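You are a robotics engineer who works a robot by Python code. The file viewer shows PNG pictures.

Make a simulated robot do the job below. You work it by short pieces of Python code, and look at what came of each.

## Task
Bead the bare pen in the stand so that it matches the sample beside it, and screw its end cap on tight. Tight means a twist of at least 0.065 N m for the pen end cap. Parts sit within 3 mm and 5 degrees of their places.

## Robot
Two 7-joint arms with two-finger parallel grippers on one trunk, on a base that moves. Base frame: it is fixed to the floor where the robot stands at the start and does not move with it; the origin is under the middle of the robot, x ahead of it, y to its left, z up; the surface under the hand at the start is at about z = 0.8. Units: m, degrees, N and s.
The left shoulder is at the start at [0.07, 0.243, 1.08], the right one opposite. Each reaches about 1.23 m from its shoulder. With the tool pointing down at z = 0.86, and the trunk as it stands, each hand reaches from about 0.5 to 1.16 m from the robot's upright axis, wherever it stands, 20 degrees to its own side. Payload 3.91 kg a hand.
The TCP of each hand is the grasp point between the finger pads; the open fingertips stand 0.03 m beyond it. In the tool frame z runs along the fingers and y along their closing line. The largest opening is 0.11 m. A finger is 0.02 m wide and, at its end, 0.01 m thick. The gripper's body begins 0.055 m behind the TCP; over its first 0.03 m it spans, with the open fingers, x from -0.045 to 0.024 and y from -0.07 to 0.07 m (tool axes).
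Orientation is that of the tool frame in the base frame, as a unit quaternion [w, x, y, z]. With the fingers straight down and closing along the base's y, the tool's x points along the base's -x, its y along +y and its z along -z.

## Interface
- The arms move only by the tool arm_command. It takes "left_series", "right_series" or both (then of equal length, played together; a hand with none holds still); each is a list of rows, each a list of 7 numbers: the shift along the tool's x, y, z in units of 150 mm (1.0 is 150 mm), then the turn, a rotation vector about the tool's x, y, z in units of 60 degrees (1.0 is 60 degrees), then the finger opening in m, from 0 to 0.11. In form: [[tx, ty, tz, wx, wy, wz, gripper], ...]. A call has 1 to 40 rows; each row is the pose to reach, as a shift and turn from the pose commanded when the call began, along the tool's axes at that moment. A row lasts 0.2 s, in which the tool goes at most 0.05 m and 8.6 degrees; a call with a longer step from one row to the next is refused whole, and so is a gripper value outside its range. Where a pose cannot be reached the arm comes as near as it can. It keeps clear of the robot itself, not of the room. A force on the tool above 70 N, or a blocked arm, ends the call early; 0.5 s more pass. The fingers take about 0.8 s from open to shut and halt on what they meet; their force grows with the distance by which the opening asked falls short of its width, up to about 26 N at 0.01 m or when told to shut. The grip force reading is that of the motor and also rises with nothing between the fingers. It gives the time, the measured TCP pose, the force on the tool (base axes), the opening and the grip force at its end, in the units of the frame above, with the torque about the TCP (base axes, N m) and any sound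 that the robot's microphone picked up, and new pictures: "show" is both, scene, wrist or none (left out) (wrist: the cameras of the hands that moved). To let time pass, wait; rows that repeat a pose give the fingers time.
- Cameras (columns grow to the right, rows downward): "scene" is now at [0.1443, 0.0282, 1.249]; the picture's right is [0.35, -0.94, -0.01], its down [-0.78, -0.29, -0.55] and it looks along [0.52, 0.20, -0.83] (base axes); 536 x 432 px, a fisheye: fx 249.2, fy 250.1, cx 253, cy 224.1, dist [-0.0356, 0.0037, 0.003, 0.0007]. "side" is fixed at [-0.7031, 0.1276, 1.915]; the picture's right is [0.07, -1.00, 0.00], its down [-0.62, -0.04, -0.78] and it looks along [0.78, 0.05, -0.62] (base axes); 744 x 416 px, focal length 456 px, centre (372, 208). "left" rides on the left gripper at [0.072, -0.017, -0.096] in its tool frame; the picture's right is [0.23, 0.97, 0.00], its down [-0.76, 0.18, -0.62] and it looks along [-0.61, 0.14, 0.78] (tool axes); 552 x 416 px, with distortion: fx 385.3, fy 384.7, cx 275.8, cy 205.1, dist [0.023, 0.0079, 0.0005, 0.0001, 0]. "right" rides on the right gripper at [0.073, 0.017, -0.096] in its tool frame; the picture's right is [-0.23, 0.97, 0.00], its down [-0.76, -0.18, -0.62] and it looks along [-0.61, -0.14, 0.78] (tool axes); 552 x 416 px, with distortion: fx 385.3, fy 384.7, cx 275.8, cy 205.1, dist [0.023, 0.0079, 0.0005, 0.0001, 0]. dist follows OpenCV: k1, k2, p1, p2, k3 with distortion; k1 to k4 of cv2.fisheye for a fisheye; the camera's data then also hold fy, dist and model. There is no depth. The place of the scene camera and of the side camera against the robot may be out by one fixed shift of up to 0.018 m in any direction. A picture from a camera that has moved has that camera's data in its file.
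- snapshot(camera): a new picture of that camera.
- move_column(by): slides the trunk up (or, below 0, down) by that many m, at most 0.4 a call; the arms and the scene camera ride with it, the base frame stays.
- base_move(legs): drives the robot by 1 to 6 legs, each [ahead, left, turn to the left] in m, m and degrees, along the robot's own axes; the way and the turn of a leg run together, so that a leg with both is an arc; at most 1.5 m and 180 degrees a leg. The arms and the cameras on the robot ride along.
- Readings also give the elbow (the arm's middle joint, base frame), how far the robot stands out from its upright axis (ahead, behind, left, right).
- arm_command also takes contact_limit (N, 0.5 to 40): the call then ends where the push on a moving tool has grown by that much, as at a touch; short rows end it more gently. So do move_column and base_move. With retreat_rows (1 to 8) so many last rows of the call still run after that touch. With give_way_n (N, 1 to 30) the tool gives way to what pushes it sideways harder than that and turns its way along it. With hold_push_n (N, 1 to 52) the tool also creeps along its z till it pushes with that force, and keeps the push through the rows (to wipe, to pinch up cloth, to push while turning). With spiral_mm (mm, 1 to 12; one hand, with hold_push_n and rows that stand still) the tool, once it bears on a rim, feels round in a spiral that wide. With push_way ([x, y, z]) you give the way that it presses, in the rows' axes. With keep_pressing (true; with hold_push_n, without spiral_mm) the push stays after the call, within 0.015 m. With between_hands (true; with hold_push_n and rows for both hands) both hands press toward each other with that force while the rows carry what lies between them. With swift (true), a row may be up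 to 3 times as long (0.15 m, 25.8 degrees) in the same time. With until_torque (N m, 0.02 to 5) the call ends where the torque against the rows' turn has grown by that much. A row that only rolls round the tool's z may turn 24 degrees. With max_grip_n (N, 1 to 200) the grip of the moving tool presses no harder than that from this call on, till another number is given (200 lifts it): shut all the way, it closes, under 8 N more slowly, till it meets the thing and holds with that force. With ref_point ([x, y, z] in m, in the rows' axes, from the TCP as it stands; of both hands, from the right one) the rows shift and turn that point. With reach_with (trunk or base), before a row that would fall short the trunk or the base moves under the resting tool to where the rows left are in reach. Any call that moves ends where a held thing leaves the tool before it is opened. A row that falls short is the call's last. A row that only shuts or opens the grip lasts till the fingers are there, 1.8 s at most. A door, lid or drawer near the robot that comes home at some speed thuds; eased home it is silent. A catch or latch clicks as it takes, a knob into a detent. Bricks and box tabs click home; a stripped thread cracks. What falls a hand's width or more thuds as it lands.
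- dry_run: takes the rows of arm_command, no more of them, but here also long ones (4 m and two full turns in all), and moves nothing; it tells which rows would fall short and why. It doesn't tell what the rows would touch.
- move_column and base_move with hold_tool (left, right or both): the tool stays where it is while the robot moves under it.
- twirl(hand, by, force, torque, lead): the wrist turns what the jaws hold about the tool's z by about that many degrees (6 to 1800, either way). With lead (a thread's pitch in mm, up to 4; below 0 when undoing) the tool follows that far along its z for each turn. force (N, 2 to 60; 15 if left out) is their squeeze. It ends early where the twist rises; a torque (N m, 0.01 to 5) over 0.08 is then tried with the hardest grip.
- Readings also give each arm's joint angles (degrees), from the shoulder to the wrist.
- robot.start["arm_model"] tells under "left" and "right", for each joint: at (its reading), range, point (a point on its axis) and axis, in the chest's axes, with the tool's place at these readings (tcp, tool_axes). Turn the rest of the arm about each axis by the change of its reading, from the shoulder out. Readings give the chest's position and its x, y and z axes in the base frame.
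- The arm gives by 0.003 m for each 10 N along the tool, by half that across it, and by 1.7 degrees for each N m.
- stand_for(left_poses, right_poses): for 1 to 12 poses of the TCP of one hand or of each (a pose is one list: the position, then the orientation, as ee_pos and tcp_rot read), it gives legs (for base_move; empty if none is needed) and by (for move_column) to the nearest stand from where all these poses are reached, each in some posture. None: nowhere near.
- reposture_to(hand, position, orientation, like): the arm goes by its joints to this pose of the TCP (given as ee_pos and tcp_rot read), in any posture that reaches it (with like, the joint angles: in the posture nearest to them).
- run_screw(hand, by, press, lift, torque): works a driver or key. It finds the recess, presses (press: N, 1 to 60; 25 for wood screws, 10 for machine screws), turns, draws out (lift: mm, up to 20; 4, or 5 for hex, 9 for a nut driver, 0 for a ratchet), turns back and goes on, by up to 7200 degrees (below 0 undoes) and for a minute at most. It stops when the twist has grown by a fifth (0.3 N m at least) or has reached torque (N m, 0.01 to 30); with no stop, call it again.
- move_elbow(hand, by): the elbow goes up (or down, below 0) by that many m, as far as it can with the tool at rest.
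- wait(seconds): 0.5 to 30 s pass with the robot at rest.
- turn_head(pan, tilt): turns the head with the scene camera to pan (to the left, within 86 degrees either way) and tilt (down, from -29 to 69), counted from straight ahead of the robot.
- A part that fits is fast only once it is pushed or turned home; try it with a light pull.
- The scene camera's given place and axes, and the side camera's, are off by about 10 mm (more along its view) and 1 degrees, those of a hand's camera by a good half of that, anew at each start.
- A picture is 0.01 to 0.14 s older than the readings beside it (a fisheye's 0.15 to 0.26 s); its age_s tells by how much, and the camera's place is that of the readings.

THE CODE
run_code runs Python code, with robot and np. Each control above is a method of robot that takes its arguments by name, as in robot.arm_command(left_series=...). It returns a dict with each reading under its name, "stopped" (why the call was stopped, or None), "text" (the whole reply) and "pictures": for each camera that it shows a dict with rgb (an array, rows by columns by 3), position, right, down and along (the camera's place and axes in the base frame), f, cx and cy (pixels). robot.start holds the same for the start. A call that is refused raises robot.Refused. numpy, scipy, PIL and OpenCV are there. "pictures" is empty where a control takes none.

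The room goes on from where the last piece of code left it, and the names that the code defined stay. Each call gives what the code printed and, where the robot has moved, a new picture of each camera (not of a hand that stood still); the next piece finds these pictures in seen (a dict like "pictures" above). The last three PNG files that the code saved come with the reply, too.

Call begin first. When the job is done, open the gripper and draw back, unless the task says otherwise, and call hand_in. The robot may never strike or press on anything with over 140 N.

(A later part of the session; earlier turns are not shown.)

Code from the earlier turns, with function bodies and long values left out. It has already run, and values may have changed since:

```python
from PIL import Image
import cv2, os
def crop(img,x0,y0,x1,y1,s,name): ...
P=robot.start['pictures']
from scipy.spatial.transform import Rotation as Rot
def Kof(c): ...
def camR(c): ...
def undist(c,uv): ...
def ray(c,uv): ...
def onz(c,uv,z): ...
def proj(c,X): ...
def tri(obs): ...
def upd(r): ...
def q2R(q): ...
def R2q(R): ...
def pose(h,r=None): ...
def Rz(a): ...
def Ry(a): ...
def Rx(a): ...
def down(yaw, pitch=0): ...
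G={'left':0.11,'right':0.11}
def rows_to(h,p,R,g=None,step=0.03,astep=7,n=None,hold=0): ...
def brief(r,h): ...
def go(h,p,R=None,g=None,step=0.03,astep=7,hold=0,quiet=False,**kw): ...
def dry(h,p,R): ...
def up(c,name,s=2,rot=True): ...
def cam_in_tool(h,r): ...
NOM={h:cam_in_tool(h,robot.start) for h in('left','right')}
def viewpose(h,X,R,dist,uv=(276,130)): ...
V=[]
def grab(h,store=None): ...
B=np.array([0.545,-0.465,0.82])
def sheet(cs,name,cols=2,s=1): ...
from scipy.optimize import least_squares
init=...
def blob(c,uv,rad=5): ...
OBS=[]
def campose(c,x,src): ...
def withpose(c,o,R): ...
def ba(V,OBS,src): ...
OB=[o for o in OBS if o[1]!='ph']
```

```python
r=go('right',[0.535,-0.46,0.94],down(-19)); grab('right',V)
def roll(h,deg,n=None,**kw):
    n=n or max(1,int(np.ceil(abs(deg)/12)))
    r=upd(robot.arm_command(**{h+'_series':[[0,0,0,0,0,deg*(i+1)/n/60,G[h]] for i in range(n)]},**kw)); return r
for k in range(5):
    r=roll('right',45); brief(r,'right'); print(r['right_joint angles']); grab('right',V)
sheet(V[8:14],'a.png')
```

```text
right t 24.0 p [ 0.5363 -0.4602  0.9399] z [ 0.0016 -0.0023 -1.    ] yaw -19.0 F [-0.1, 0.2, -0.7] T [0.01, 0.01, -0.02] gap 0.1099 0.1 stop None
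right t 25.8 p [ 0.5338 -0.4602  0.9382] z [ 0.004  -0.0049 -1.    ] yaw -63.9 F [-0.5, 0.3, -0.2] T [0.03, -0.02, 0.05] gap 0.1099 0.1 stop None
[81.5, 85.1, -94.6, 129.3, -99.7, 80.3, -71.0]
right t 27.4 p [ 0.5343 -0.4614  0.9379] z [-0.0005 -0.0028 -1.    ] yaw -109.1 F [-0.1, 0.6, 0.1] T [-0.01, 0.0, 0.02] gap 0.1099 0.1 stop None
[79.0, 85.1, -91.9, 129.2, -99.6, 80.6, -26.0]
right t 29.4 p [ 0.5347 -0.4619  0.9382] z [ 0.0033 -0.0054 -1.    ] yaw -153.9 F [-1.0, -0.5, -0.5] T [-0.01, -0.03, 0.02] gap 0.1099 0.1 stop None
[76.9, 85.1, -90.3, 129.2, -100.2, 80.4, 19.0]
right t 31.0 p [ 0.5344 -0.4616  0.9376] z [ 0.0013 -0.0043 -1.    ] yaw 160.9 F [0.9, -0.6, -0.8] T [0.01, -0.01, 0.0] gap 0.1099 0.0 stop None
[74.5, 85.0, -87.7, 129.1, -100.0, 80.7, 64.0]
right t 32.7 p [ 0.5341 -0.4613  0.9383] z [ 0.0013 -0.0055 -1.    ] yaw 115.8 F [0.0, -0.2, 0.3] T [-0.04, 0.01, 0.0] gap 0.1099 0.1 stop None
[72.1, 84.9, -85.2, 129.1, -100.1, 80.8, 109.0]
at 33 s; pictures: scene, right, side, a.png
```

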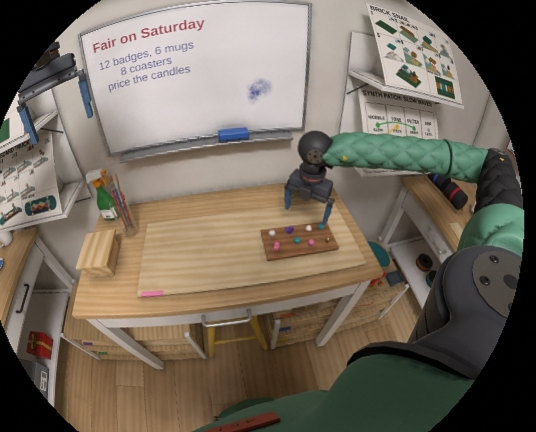

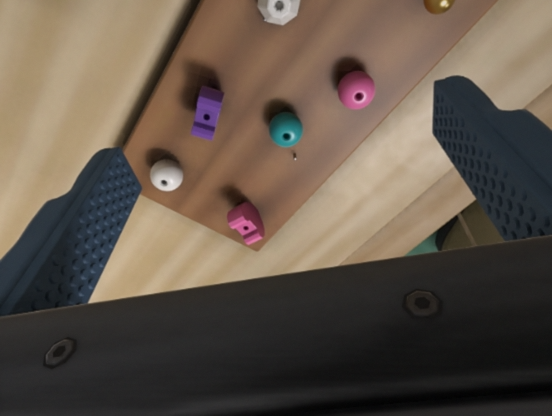

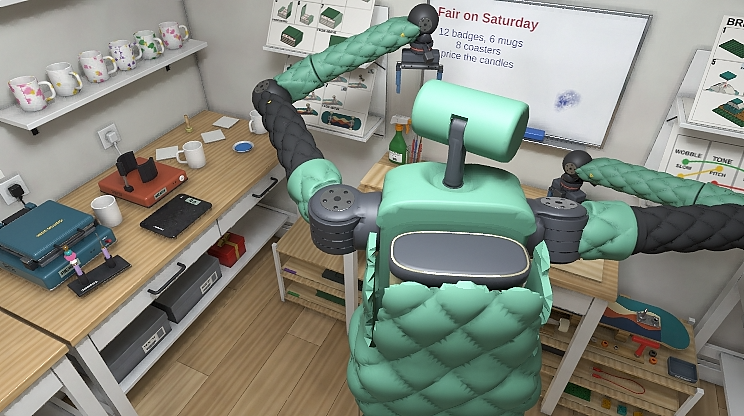

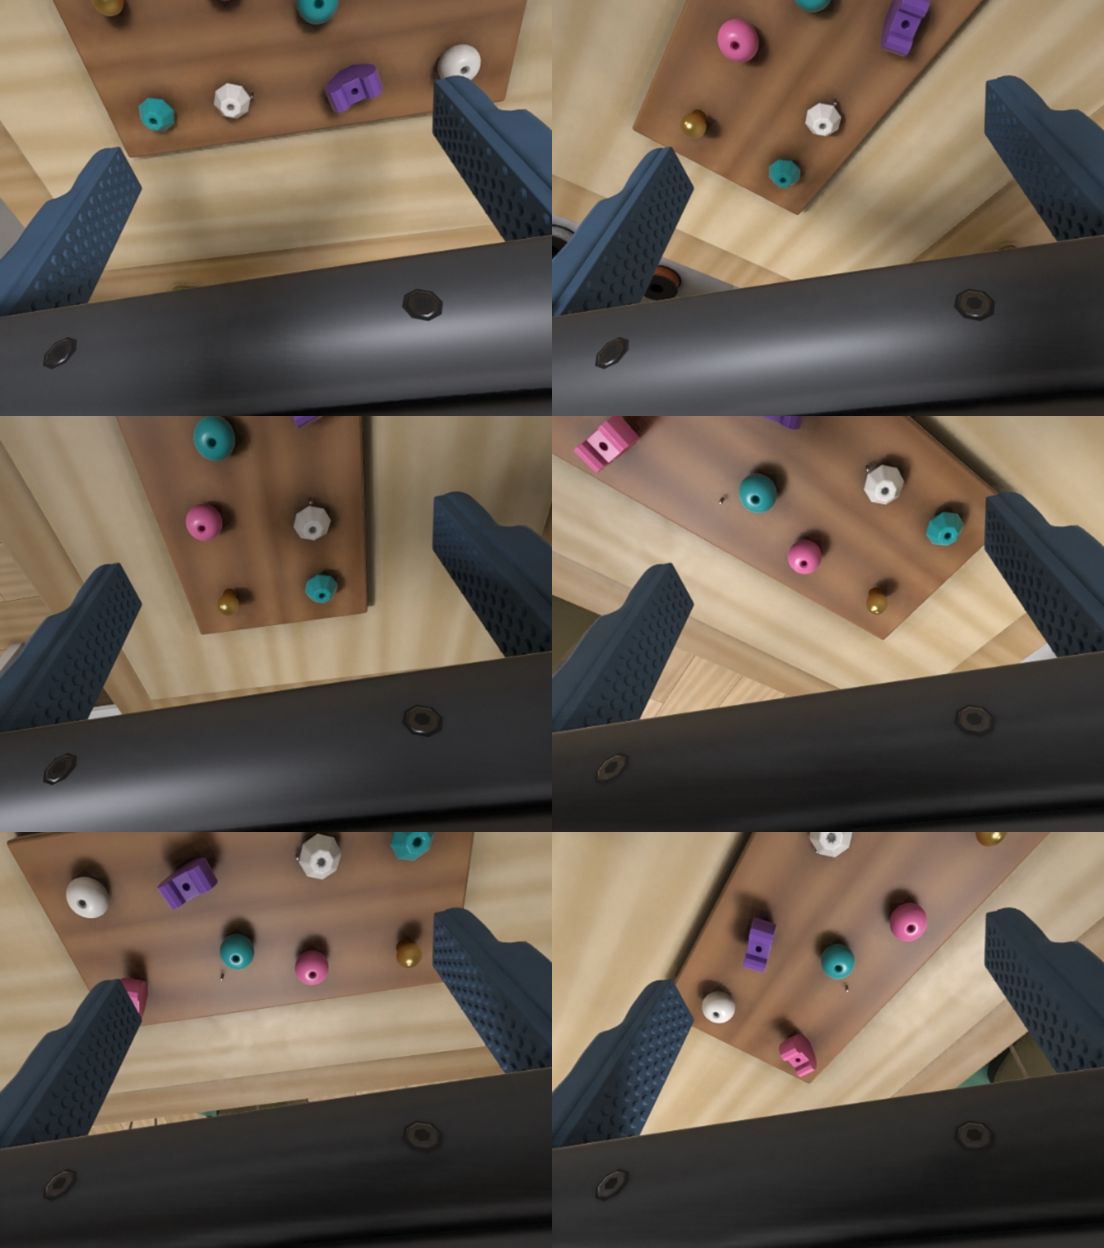

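```python
U=Rz(-19)@np.array([1,0,0.]); W=Rz(-19)@np.array([0,1,0.])
B0=np.array([0.535,-0.45,0])
seq=[(-244,0.0,-0.04,0.99),(-199,0.03,0.0,1.0),(-199,0.0,0.04,0.93),(-154,0.04,0.05,0.97),(-109,0.03,0.09,0.97),(-109,-0.04,0.07,0.93),(-64,-0.04,0.06,0.98),(-19,-0.06,0.06,0.94),(-19,-0.06,-0.06,0.94),(-19,-0.09,0.0,1.04)]
for yaw,du,dv,z in seq:
    r=go('right',B0+U*du+W*dv+[0,0,z],down(yaw),quiet=True); grab('right',V)
brief(r,'right'); print(r['text'])
so,X=ba(V,OB,'tcp')
def fingermask(h,u):
    x,y=u
    if h=='left': x=551-x
    return y>300-x*0.145-12 or (x<150 and y>140) or (x>425 and y>68) or y<9 or x<9 or x>542
def autoobs(V,X,x,src,rng):
    O=[]
    for i in rng:
        c=withpose(V[i],*campose(V[i],x,src))
        for n,p in X.items():
            u=proj(c,p)[0]
            if fingermask(V[i]['h'],u): continue
            dist=np.linalg.norm(p-c['position']); rad=int(round(0.0033*385/dist))
            g=cv2.GaussianBlur(V[i]['rgb'].max(2).astype(float),(0,0),1.5)-cv2.GaussianBlur(V[i]['rgb'].max(2).astype(float),(0,0),3.5)
            x0,y0=int(u[0]),int(u[1]);sub=g[max(0,y0-7):y0+8,x0-7:x0+8];k=np.unravel_index(sub.argmin(),sub.shape)
            u2=blob(V[i],(x0-7+k[1],max(0,y0-7)+k[0]),rad); O.append((i,n,u2))
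    return O
X['ph']=onz(V[1],(428,23),0.841)
OB2=autoobs(V,X,so.x[:6],'tcp',range(len(V)))
ims=[]
for i in range(len(V)):
    for j,n,u in OB2:
        if j==i:
            M=np.array([[4,0,40-4*u[0]],[0,4,40-4*u[1]]]);t=cv2.warpAffine(V[i]['rgb'],M,(80,80),flags=cv2.INTER_CUBIC);t[39:42,39:42]=(255,255,0);cv2.putText(t,'%d%s'%(i,n),(0,10),0,0.4,(255,255,0));ims.append(t)
sheet(ims,'a.png',cols=14)
```

```text
right t 52.2 p [ 0.4498 -0.4219  1.0385] z [-0.0039  0.0007 -1.    ] yaw -18.8 F [0.2, 0.0, 0.5] T [0.02, 0.0, 0.03] gap 0.1099 0.1 stop None
clock: 52.2
left_ee_pos: [0.6394, 0.0531, 1.3305]
left_tcp_rot: [-0.001, 0.0, 1.0, 0.002]
left_ft_force: [0.3, -0.3, 0.2]
left_ft_torque: [0.01, 0.0, 0.01]
left_finger_gap: 0.1099
left_finger_force: 0.0
left_joint angles: [95.5, 32.0, -64.5, 111.1, -74.7, 114.4, -96.5]
left_elbow: [0.5417, 0.5027, 1.3087]
right_ee_pos: [0.4498, -0.4219, 1.0385]
right_tcp_rot: [-0.002, 0.163, 0.987, 0.0]
right_ft_force: [0.2, 0.0, 0.5]
right_ft_torque: [0.02, 0.0, 0.03]
right_finger_gap: 0.1099
right_finger_force: 0.1
right_joint angles: [72.8, 90.7, -75.1, 141.9, -92.0, 88.5, -109.9]
right_elbow: [0.1017, -0.7821, 1.2497]
right joints allow a turn about the tool's z of: [280.0, -60.0]
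trunk travel left (down, up): [-0.693, 0.247]
robot x, y, heading: [-0.0014, 0.0054, -0.2]
stands out: [0.689, 0.27, 0.588, 0.87]
chest position: [0.0096, -0.0041, 1.2478]
chest axes: [[1.0, -0.0001, -0.0074], [0.0001, 1.0, 0.0026], [0.0074, -0.0026, 1.0]]
head pan, tilt: [-30.1, 45.1]
tcp rms 1.0072692221393567 t mm [2.5342 3.4549 6.0495] rot [ 0.1282  0.4108 -0.8992] sd [1.2052 1.0699 2.2139] [0.2503 0.3317 0.4517]
at 53 s; pictures: scene, right, side, a.png
```

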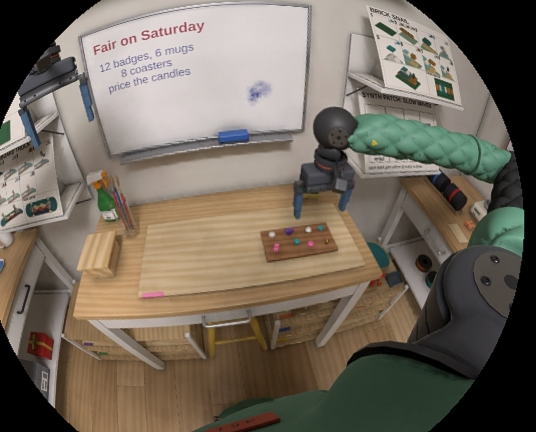

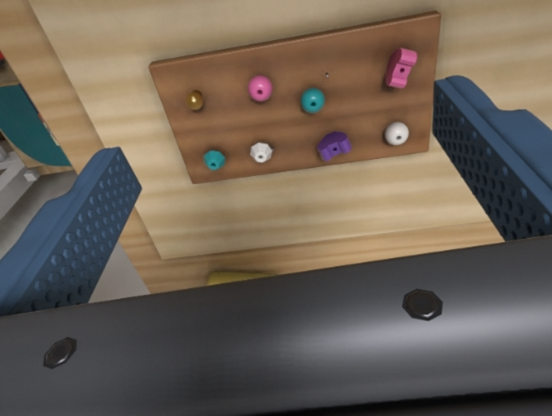

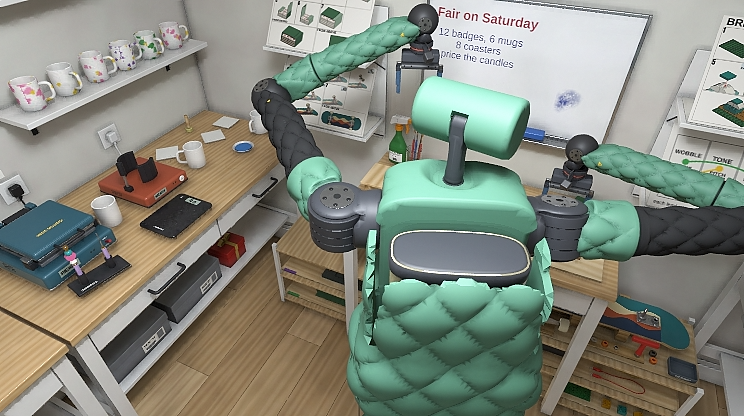

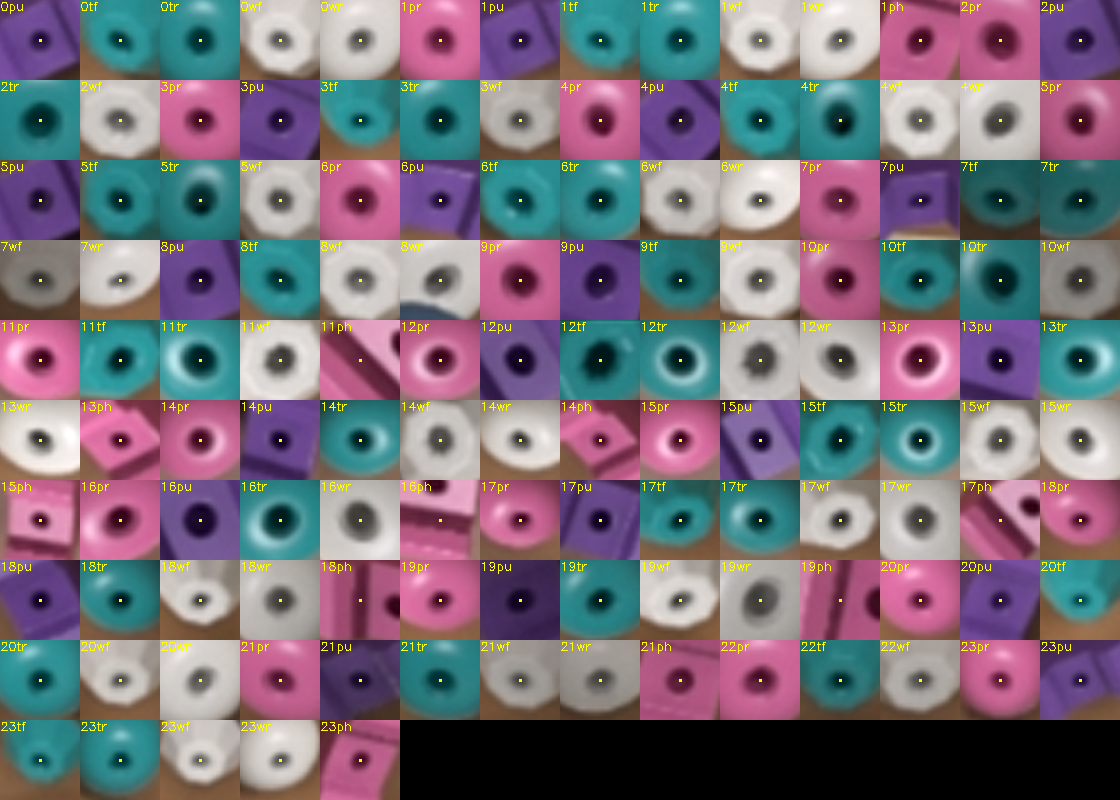

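```python
OB3=[o for o in OB2 if not(o[1]=='ph' and o[0] in(11,16,17,18,19))]
from scipy.sparse import lil_matrix
def ba2(V,OBS,X0,sp=0.25,st=0.0006,sr=np.radians(0.1)):
    names=sorted({n for _,n,_ in OBS}); vs=sorted({o[0] for o in OBS}); nX=len(names)
    byv={i:([names.index(n) for j,n,u in OBS if j==i],np.array([undist(V[i],u)[0] for j,n,u in OBS if j==i])) for i in vs}
    def f(x,full=False):
        Xs=x[12:12+3*nX].reshape(-1,3);res=[];out=[]
        for k,i in enumerate(vs):
            d=x[12+3*nX+6*k:12+3*nX+6*k+6]
            o1,R1=campose(V[i],x[:6],'cam');o2,R2=campose(V[i],x[6:12],'tcp')
            o=o1+d[:3];R=Rot.from_rotvec(d[3:]).as_matrix()@R1
            Y=(Xs[byv[i][0]]-o)@R; e=(Y[:,:2]/Y[:,2:]-byv[i][1]).ravel()*385
            e2=o-o2; w2=Rot.from_matrix(R@R2.T).as_rotvec()
            res+= [e/sp,d[:3]/st,d[3:]/sr,e2/st,w2/sr]; out.append((i,e,d,e2,w2,o,R))
        return out if full else np.concatenate(res)
    x0=np.concatenate([np.zeros(12),np.ravel([X0[n] for n in names]),np.zeros(6*len(vs))])
    so=least_squares(f,x0,x_scale=0.001,loss='soft_l1',f_scale=2.5)
    sd=np.sqrt(np.diag(np.linalg.pinv(so.jac.T@so.jac)))
    out=f(so.x,True)
    print('pix rms',np.concatenate([o[1] for o in out]).std())
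    print('cam mount',so.x[:3]*1e3,np.degrees(so.x[3:6]),'sd',sd[:3]*1e3,np.degrees(sd[3:6]))
    print('tcp mount',so.x[6:9]*1e3,np.degrees(so.x[9:12]))
    print('cam dev',np.array([o[2][:3] for o in out]).std(0)*1e3,np.degrees(np.array([o[2][3:] for o in out]).std(0)))
    print('tcp dev',np.array([o[3] for o in out]).std(0)*1e3,np.degrees(np.array([o[4] for o in out]).std(0)))
    return so,{n:so.x[12+3*k:15+3*k] for k,n in enumerate(names)},out
for src in('cam','tcp'): so,X=ba(V,OB3,src)
so2,XB,out=ba2(V,OB3,X); print(XB)
def mount_from(h,x):
    t,Rc=NOM[h]; return t+Rc@x[:3], Rc@Rot.from_rotvec(x[3:6]).as_matrix()
MT={'right':mount_from('right',so2.x[6:12])}; XC={'right':so2.x[:6].copy()}; XT={'right':so2.x[6:12].copy()}
print(MT)
```

```text
cam rms 1.051643391328835 t mm [-0.8872  5.902   1.5099] rot [ 0.1874  0.4618 -0.2288] sd [0.4257 0.5449 0.5812] [0.1008 0.096  0.1028]
tcp rms 1.0077685472308502 t mm [2.3208 5.9344 4.1371] rot [ 0.4108  0.1703 -0.929 ] sd [0.4033 0.5164 0.5506] [0.0963 0.0918 0.0984]
pix rms 0.07898878786157983
cam mount [0.5883 5.253  3.2744] [ 0.2297  0.2108 -0.4825] sd [0.3708 0.6613 0.9645] [0.0701 0.1093 0.132 ]
tcp mount [2.0222 6.1627 3.6553] [ 0.4181  0.1103 -0.5727]
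cam dev [0.4207 0.5339 0.3937] [0.0427 0.0512 0.0552]
tcp dev [0.5161 0.4463 0.6701] [0.039  0.0397 0.054 ]
{'ph': array([ 0.5295, -0.3574,  0.841 ]), 'pr': array([ 0.4886, -0.4596,  0.8379]), 'pu': array([ 0.5649, -0.4308,  0.8412]), 'tf': array([ 0.524 , -0.533 ,  0.8381]), 'tr': array([ 0.5198, -0.428 ,  0.8379]), 'wf': array([ 0.5396, -0.4916,  0.838 ]), 'wr': array([ 0.5852, -0.3796,  0.838 ])}
{'right': (array([ 0.0662,  0.0158, -0.0956]), array([[-0.2183, -0.766 , -0.6046],
       [ 0.9759, -0.1698, -0.1372],
       [ 0.0025, -0.62  ,  0.7846]]))}
at 53 s; pictures: none, as the robot has not moved
```

```python
def toolcam(h,c=None):
    t,R=MT[h]; d=dict(P[h]) if c is None else dict(c)
    return withpose(d,t,R)
def grip(h,g,n=1,**kw):
    G[h]=g
    return upd(robot.arm_command(**{h+'_series':[[0,0,0,0,0,0,g]]*n},**kw))
FG={'right':[],'left':[]}
for g in(0.11,0.06,0.022,0.0):
    r=grip('right',g,3); c=grab('right',FG['right']); print(c['gap'])
def zoom(c,cx,cy,w,h_,s,pts=(),lines=()):
    M=np.array([[s,0,s*(w/2-cx)],[0,s,s*(h_/2-cy)]],float)
    t=cv2.warpAffine(c['rgb'],M,(int(w*s),int(h_*s)),flags=cv2.INTER_CUBIC)
    for u in pts:
        q=M@np.array([u[0],u[1],1]);cv2.circle(t,(int(round(q[0]*16)),int(round(q[1]*16))),24,(255,255,0),-1,cv2.LINE_AA,4)
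    for L in lines:
        q=np.array([M@np.array([u[0],u[1],1]) for u in L]);cv2.polylines(t,[np.round(q*16).astype(np.int32)],False,(0,255,0),1,cv2.LINE_AA,4)
    return t
ims=[]
for c in FG['right']:
    tc=toolcam('right',c);g=c['gap']/2
    L=[proj(tc,[[0.01,s*g,-0.03],[0.01,s*g,0.03],[-0.01,s*g,0.03],[-0.01,s*g,-0.03]]) for s in(-1,1)]
    ims.append(zoom(c,290,180,400,260,2,lines=L))
sheet(ims,'a.png')
Image.fromarray(zoom(FG['right'][2],300,180,200,200,5)).save('b.png')
r=grip('right',0.11,3)
```

```text
0.1099
0.0602
0.0221
0.0
at 60 s; pictures: scene, side, a.png, b.png
```

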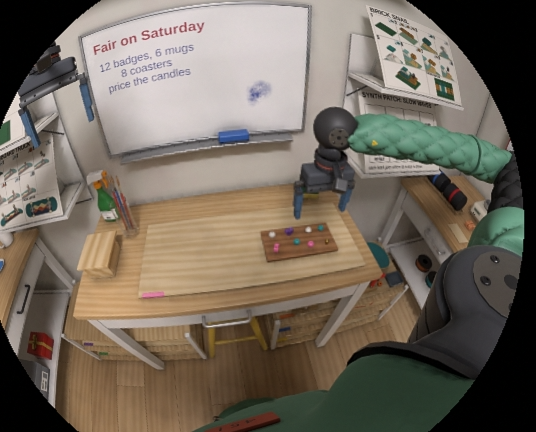

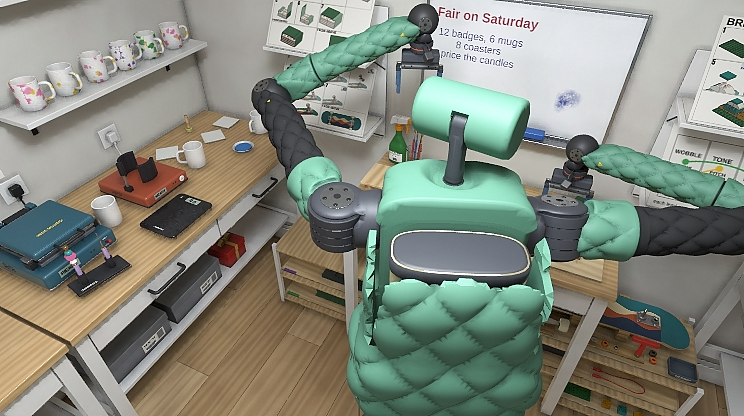

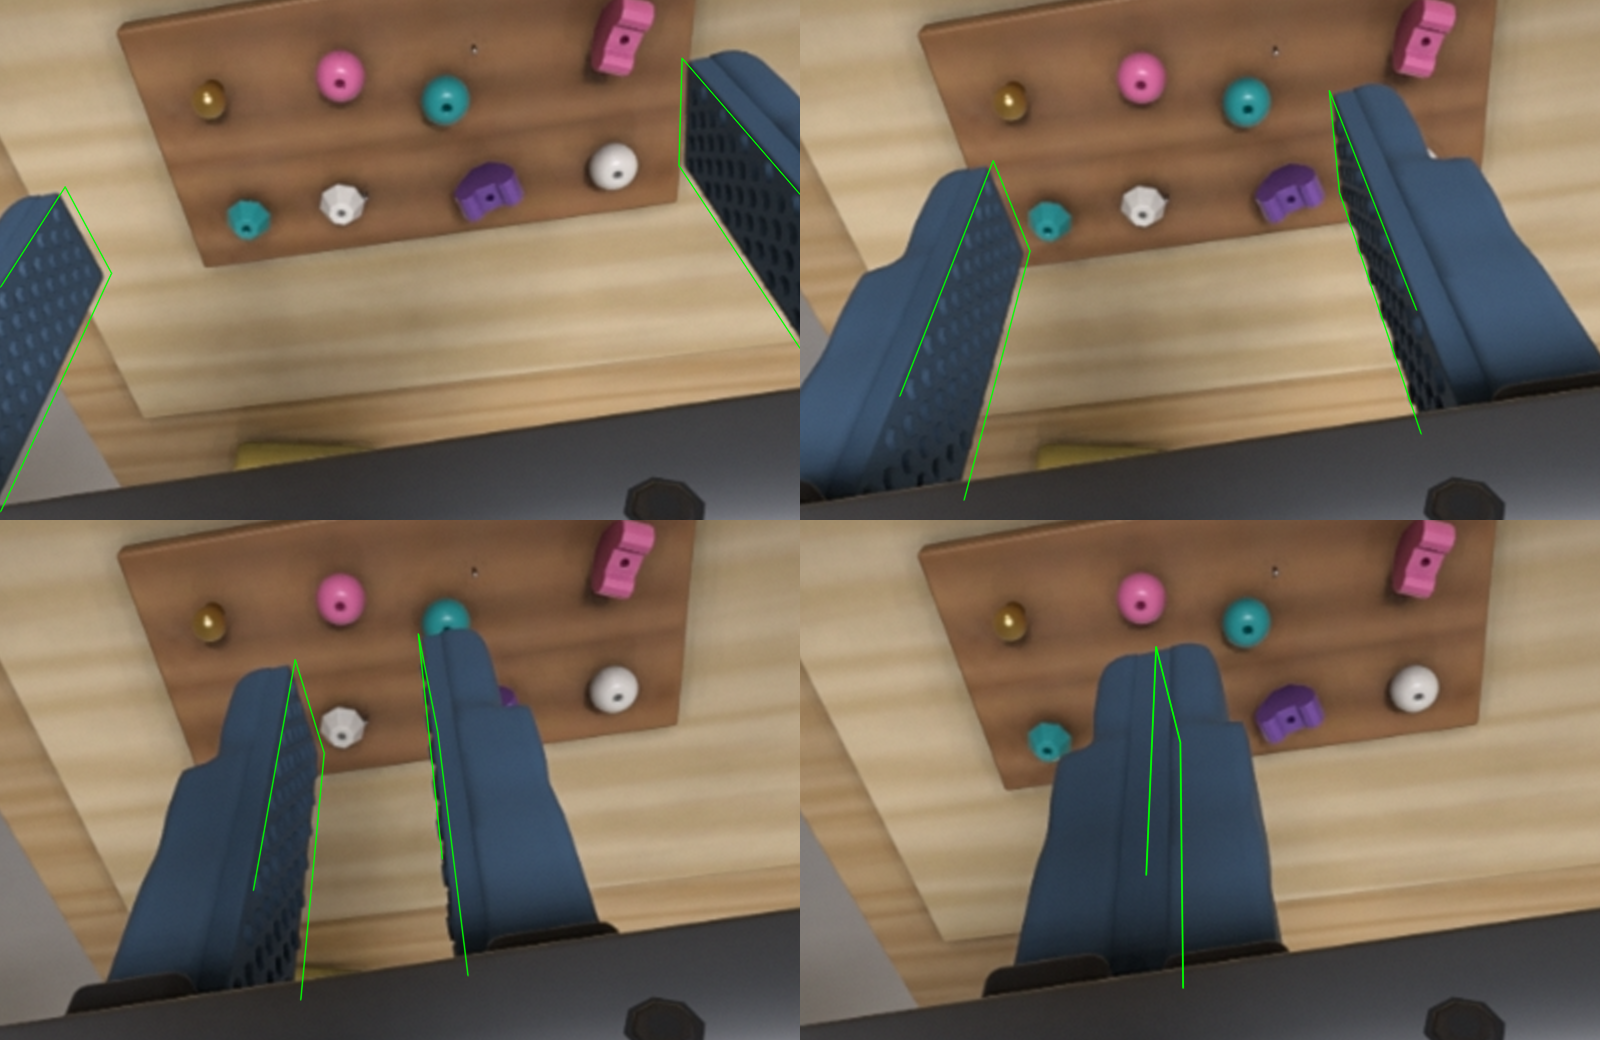

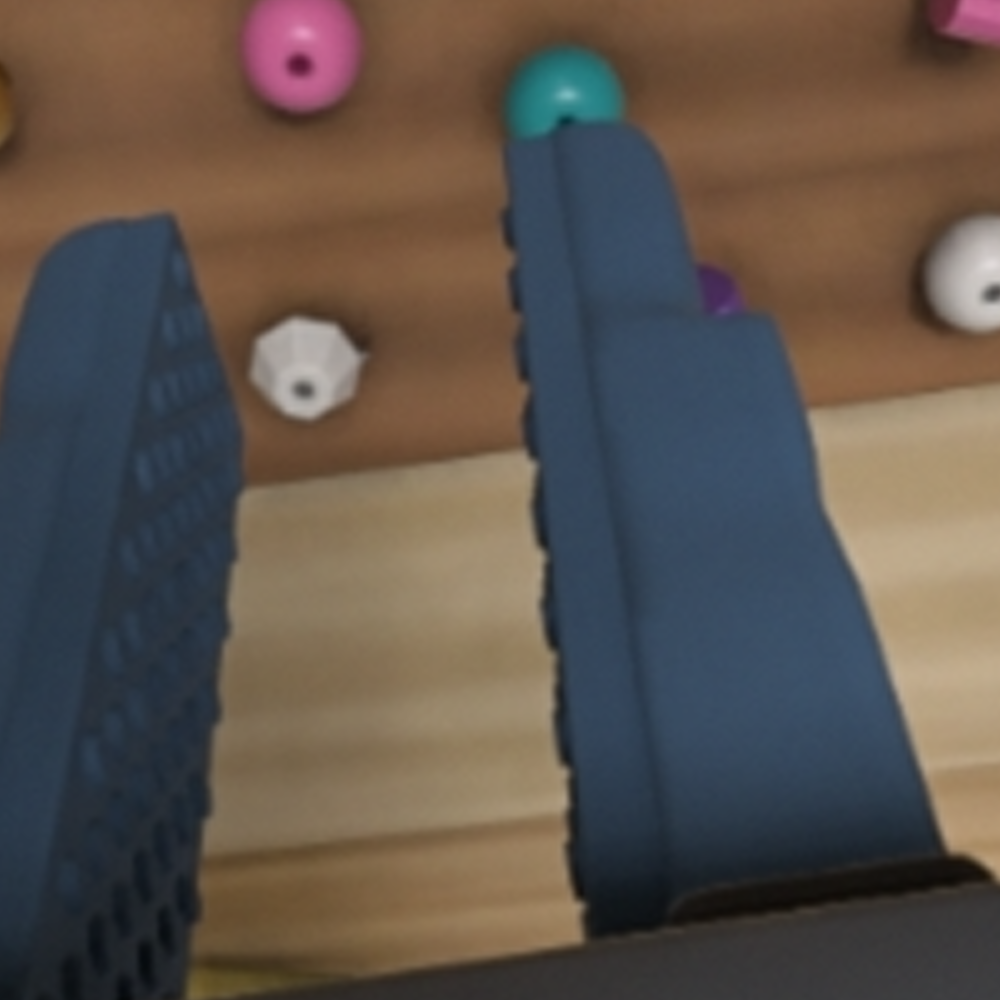

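```python
r=go('right',[0.55,-0.33,1.15],down(0))
r=go('left',[0.55,0.25,1.2],down(0))
print(r['stands out'],r['left_elbow'],r['right_elbow'],r['left_joint angles'],r['right_joint angles'])
r=upd(robot.turn_head(pan=0,tilt=40))
r=upd(robot.base_move(legs=[[-0.02,0.28,0]])); print(r['stopped'],r['robot x, y, heading'])
```

```text
right t 62.6 p [ 0.5507 -0.3279  1.15  ] z [-0.002  0.004 -1.   ] yaw -0.3 F [1.0, 0.5, 0.6] T [-0.02, -0.01, 0.0] gap 0.1099 0.1 stop None
left t 65.5 p [0.5482 0.2513 1.2003] z [ 0.006 -0.002 -1.   ] yaw 0.0 F [0.1, 0.2, -0.4] T [-0.01, -0.02, -0.03] gap 0.1099 0.0 stop None
[0.609, 0.27, 0.785, 0.829] [0.3445, 0.7053, 1.2969] [0.282, -0.7438, 1.2445] [100.2, 62.4, -81.0, 132.0, -74.9, 99.7, -108.7] [87.2, 71.1, -73.1, 132.4, -81.2, 100.9, -117.7]
None [-0.0223, 0.2822, -0.3]
at 69 s; pictures: scene, right, left, side
```

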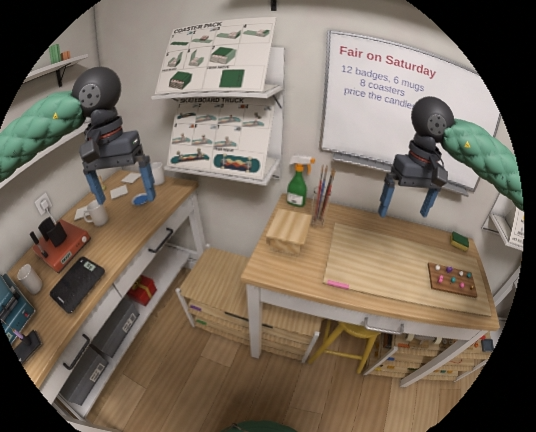

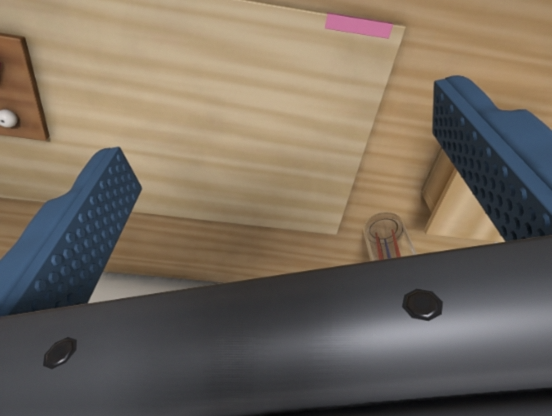

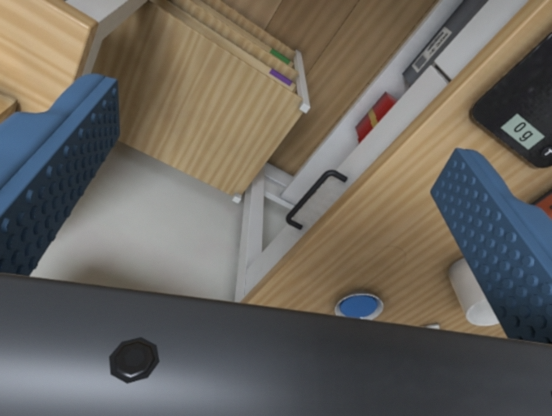

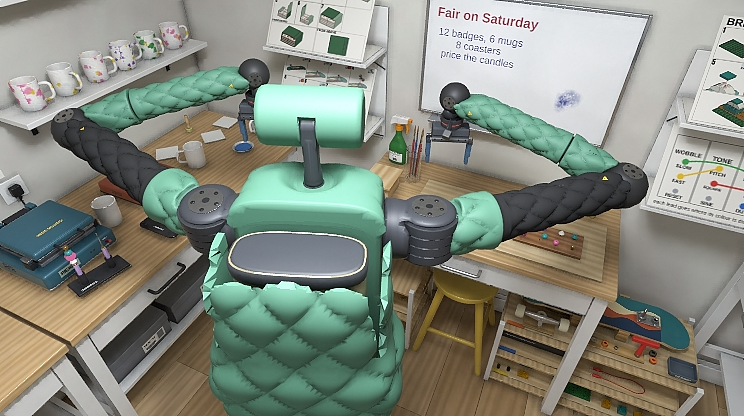

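```python
r=upd(robot.base_move(legs=[[0,0,71]])); print(r['text'])
```

```text
clock: 72.7
left_ee_pos: [-0.0775, 0.883, 1.2001]
left_tcp_rot: [0.002, -0.579, 0.815, 0.001]
left_ft_force: [0.6, 0.3, 0.3]
left_ft_torque: [0.04, -0.02, -0.01]
left_finger_gap: 0.1099
left_finger_force: 0.1
left_joint angles: [100.1, 62.4, -80.9, 132.1, -74.8, 99.7, -108.6]
left_elbow: [-0.5721, 0.842, 1.2949]
right_ee_pos: [0.47, 0.6958, 1.1499]
right_tcp_rot: [-0.003, -0.577, 0.816, 0.0]
right_ft_force: [1.0, -0.1, 0.2]
right_ft_torque: [0.0, 0.02, -0.05]
right_finger_gap: 0.1099
right_finger_force: 0.1
right_joint angles: [87.2, 71.1, -73.1, 132.4, -81.2, 100.9, -117.6]
right_elbow: [0.7763, 0.3043, 1.2445]
trunk travel left (down, up): [-0.687, 0.253]
robot x, y, heading: [-0.0202, 0.2809, 70.9]
stands out: [0.609, 0.27, 0.785, 0.829]
chest position: [-0.0149, 0.292, 1.241]
chest axes: [[0.3269, 0.945, -0.0072], [-0.945, 0.3269, 0.0008], [0.0031, 0.0066, 1.0]]
head pan, tilt: [0.1, 40.1]
at 73 s; pictures: scene, right, left, side
```

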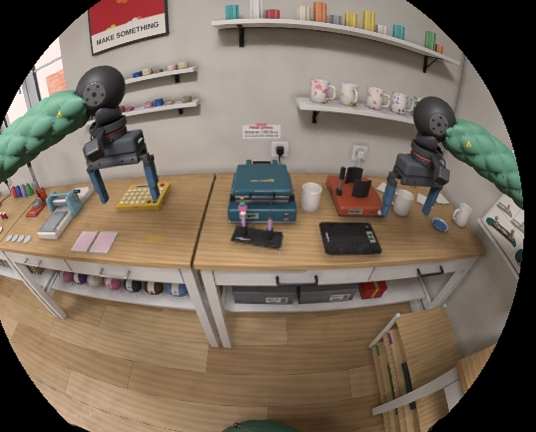

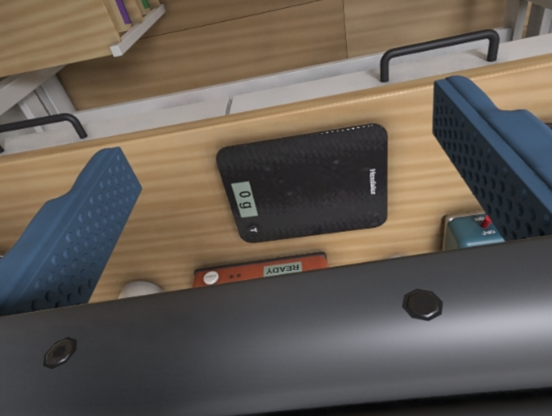

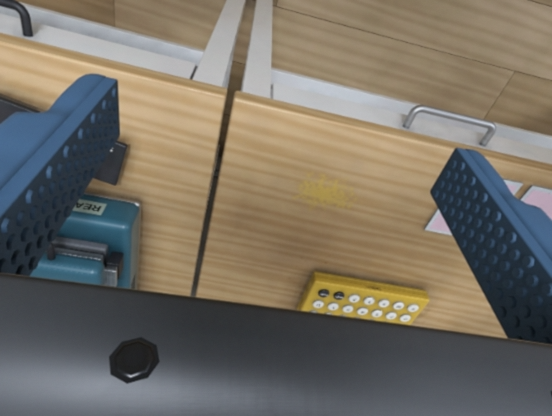

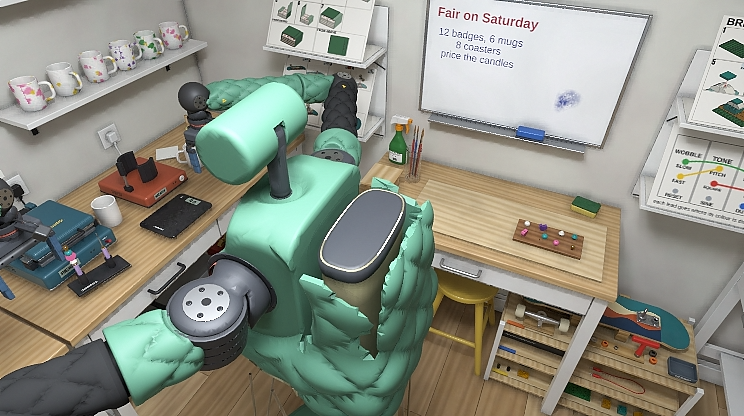

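```python
c=seen['scene'];s=seen['side']
print(tri([(c,(243,201)),(s,(65.5,248))]),tri([(c,(270,222)),(s,(104,248))]),onz(c,(269,238),0.81),onz(c,(244,236),0.81))
NOM0=dict(NOM)
def viewpose(h,X,R,dist,uv=(276,130)):
    t,Rc=MT.get(h,NOM[h]); d=np.array([(uv[0]-275.8)/385.3,(uv[1]-205.1)/384.7,1.]);d/=np.linalg.norm(d)
    return np.array(X)-R@(t+Rc@d*dist)
VP=[]
R=down(71,15);p=viewpose('right',[0.27,1.09,0.89],R,0.32);print(p);dry('right',p,R)
r=go('right',p,R);c=grab('right',VP);up(c,'a.png');print(r['right_elbow'],r['right_joint angles'])
```

```text
(array([0.2343, 1.1216, 0.9501]), [0.006624100271564132, 0.006624100271563956]) (array([0.3176, 1.0733, 0.8735]), [0.007952421140298411, 0.007952421140298507]) [0.3065 1.0481 0.81  ] [0.2233 1.0882 0.81  ]
[0.2141 0.9792 1.0525]
every row is in reach
right t 76.7 p [0.2142 0.9786 1.0526] z [ 0.0937  0.2445 -0.9651] yaw 71.0 F [0.9, 0.5, -0.7] T [0.0, 0.01, 0.03] gap 0.1099 0.0 stop None
[0.6127, 0.6537, 1.1936] [84.3, 29.7, -82.8, 110.9, -108.7, 93.4, -100.5]
at 77 s; pictures: scene, right, side, a.png
```

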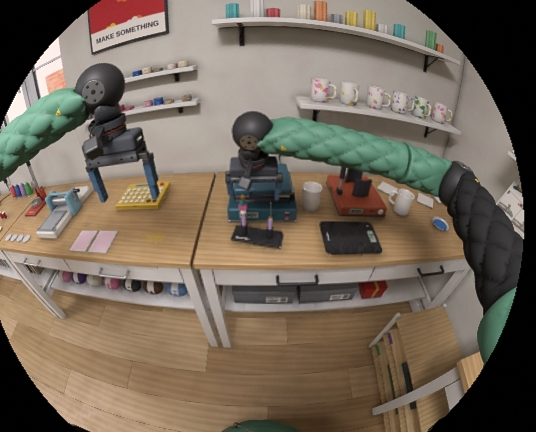

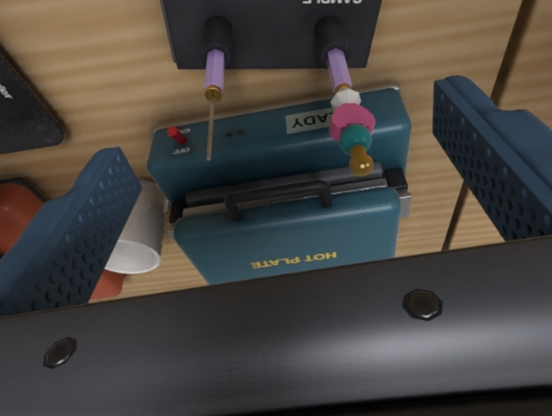

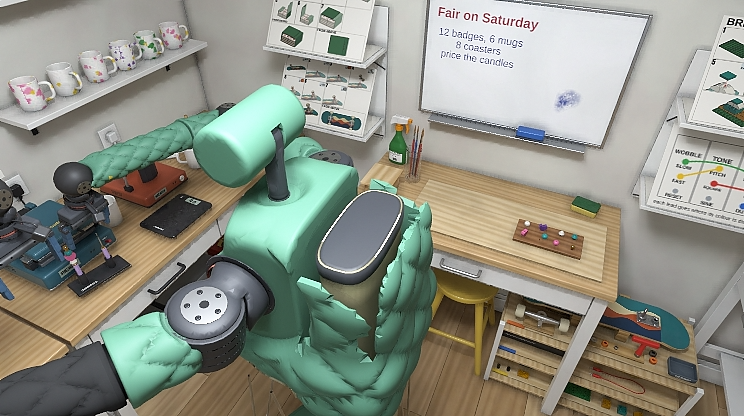

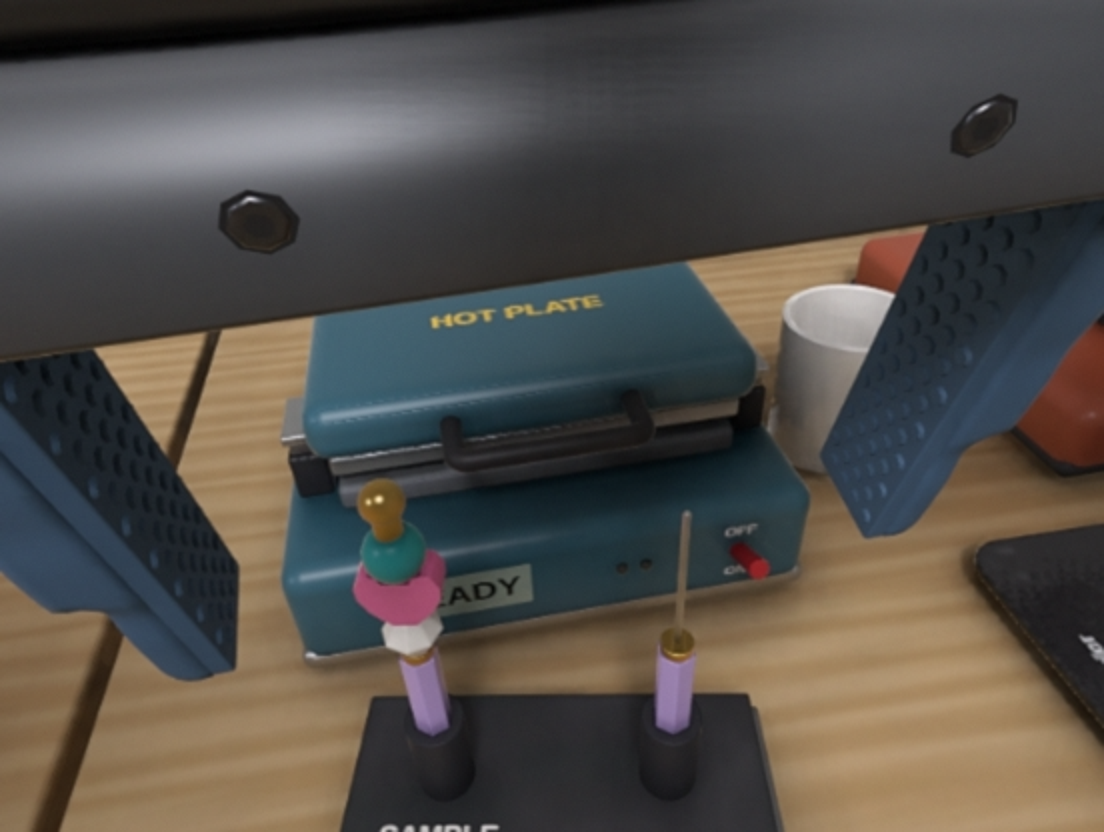

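```python
Sg=np.array([0.228,1.105,0.92]); Pg=np.array([0.312,1.063,0.92]); Mid=(Sg+Pg)/2
def tipclear(h,p,R,g=0.11):
    pts=[p+R@np.array([x,y,0.03]) for x in(-0.01,0.01) for y in(-g/2-0.01,-g/2,g/2,g/2+0.01)]
    return min(np.linalg.norm((q-T)[:2]) if q[2]<0.99 else 9 for q in pts for T in(Sg,Pg)), min(q[2] for q in pts)
for yaw,pit,dist,T in [(71,40,0.24,Mid),(71,40,0.21,Sg),(105,35,0.25,Mid),(40,30,0.25,Mid),(71,-15,0.24,Mid),(110,0,0.24,Mid)]:
    R=down(yaw,pit);p=viewpose('right',T,R,dist,uv=(280,150));print(p,tipclear('right',p,R));d=dry('right',p,R)
print(d.keys())
```

```text
[0.2256 0.9812 0.9723] (np.float64(0.07856003343696588), np.float64(0.9429295885849356))
every row is in reach
[0.1955 1.0276 0.962 ] (np.float64(0.05567779958696688), np.float64(0.9325514999103978))
every row is in reach
[0.2907 0.9698 0.9861] (np.float64(0.06002883566842319), np.float64(0.9558225607453764))
every row is in reach
[0.18   1.0209 0.996 ] (np.float64(0.07049965682752937), np.float64(0.9649835386967787))
every row is in reach
[0.255  1.0667 1.0415] (9, np.float64(1.0099422173616177))
every row is in reach
[0.2797 1.0323 1.0319] (9, np.float64(1.0018842742375191))
every row is in reach
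dict_keys(['stopped', 'text', 'every row is in reach', 'pictures'])
at 77 s; pictures: scene, side
```

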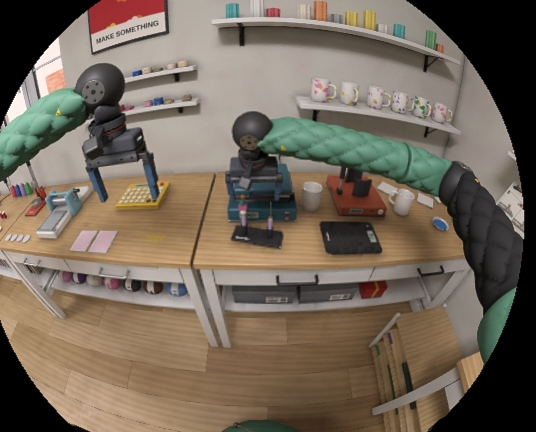

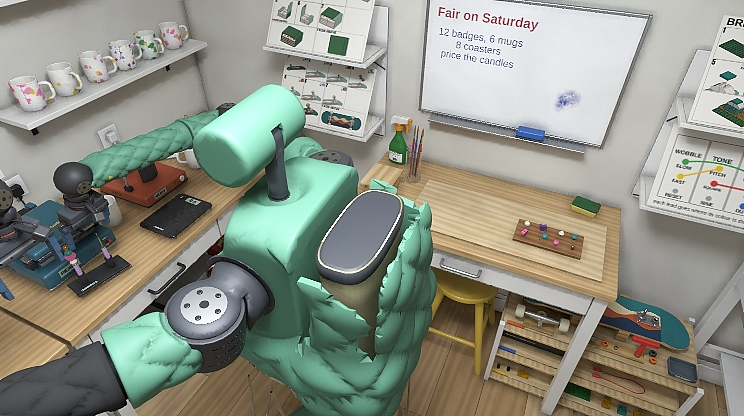

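```python
r=go('left',[-0.2,0.90,1.2],down(71))
for yaw,pit,dist,T in [(71,40,0.24,Mid),(71,40,0.21,Sg),(105,35,0.25,Mid),(40,30,0.25,Mid)]:
    R=down(yaw,pit);p=viewpose('right',T,R,dist,uv=(280,150));r=go('right',p,R,contact_limit=8);grab('right',VP)
    if r['stopped']: break
r=go('right',p+[0,0,0.06],R)
for yaw,pit,dist,T in [(71,-15,0.24,Mid),(110,0,0.24,Mid)]:
    R=down(yaw,pit);p=viewpose('right',T,R,dist,uv=(280,150));r=go('right',p,R);grab('right',VP)
sheet([c['rgb'][::-1,::-1] for c in VP[1:]],'a.png',cols=3)
up(VP[1],'b.png')
```

```text
left t 78.8 p [-0.1978  0.9007  1.2006] z [-0.0005 -0.0028 -1.    ] yaw 70.9 F [0.1, 0.5, 0.8] T [-0.03, 0.02, -0.03] gap 0.1099 0.0 stop None
right t 82.5 p [0.2253 0.9821 0.9715] z [ 0.203   0.611  -0.7651] yaw 70.9 F [1.5, 0.1, 0.0] T [0.0, 0.03, 0.0] gap 0.1099 0.1 stop None
right t 85.6 p [0.1963 1.0271 0.9629] z [ 0.2091  0.6077 -0.7662] yaw 71.4 F [1.0, -0.5, -0.7] T [0.01, 0.01, -0.02] gap 0.1099 0.1 stop None
right t 91.1 p [0.2903 0.9698 0.9849] z [-0.1502  0.5555 -0.8179] yaw 104.9 F [-0.1, 0.0, -0.9] T [0.02, 0.02, -0.01] gap 0.1099 0.1 stop None
right t 97.0 p [0.179  1.0201 0.997 ] z [ 0.3871  0.3194 -0.8649] yaw 40.0 F [0.4, -0.1, 0.3] T [0.02, 0.0, -0.01] gap 0.1099 0.0 stop None
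right t 98.4 p [0.1821 1.0205 1.0557] z [ 0.3782  0.3186 -0.8691] yaw 39.9 F [-0.3, 0.0, -0.5] T [0.03, 0.03, 0.0] gap 0.1099 0.1 stop None
right t 100.5 p [0.2539 1.0665 1.0428] z [-0.0873 -0.2399 -0.9669] yaw 70.9 F [0.0, 0.5, 0.0] T [0.02, -0.01, 0.05] gap 0.1099 0.1 stop None
right t 102.7 p [0.2809 1.032  1.0333] z [ 0.0038 -0.0051 -1.    ] yaw 110.2 F [0.2, 0.3, 0.0] T [0.02, -0.04, -0.05] gap 0.1099 0.1 stop None
at 103 s; pictures: scene, right, left, side, a.png, b.png
```

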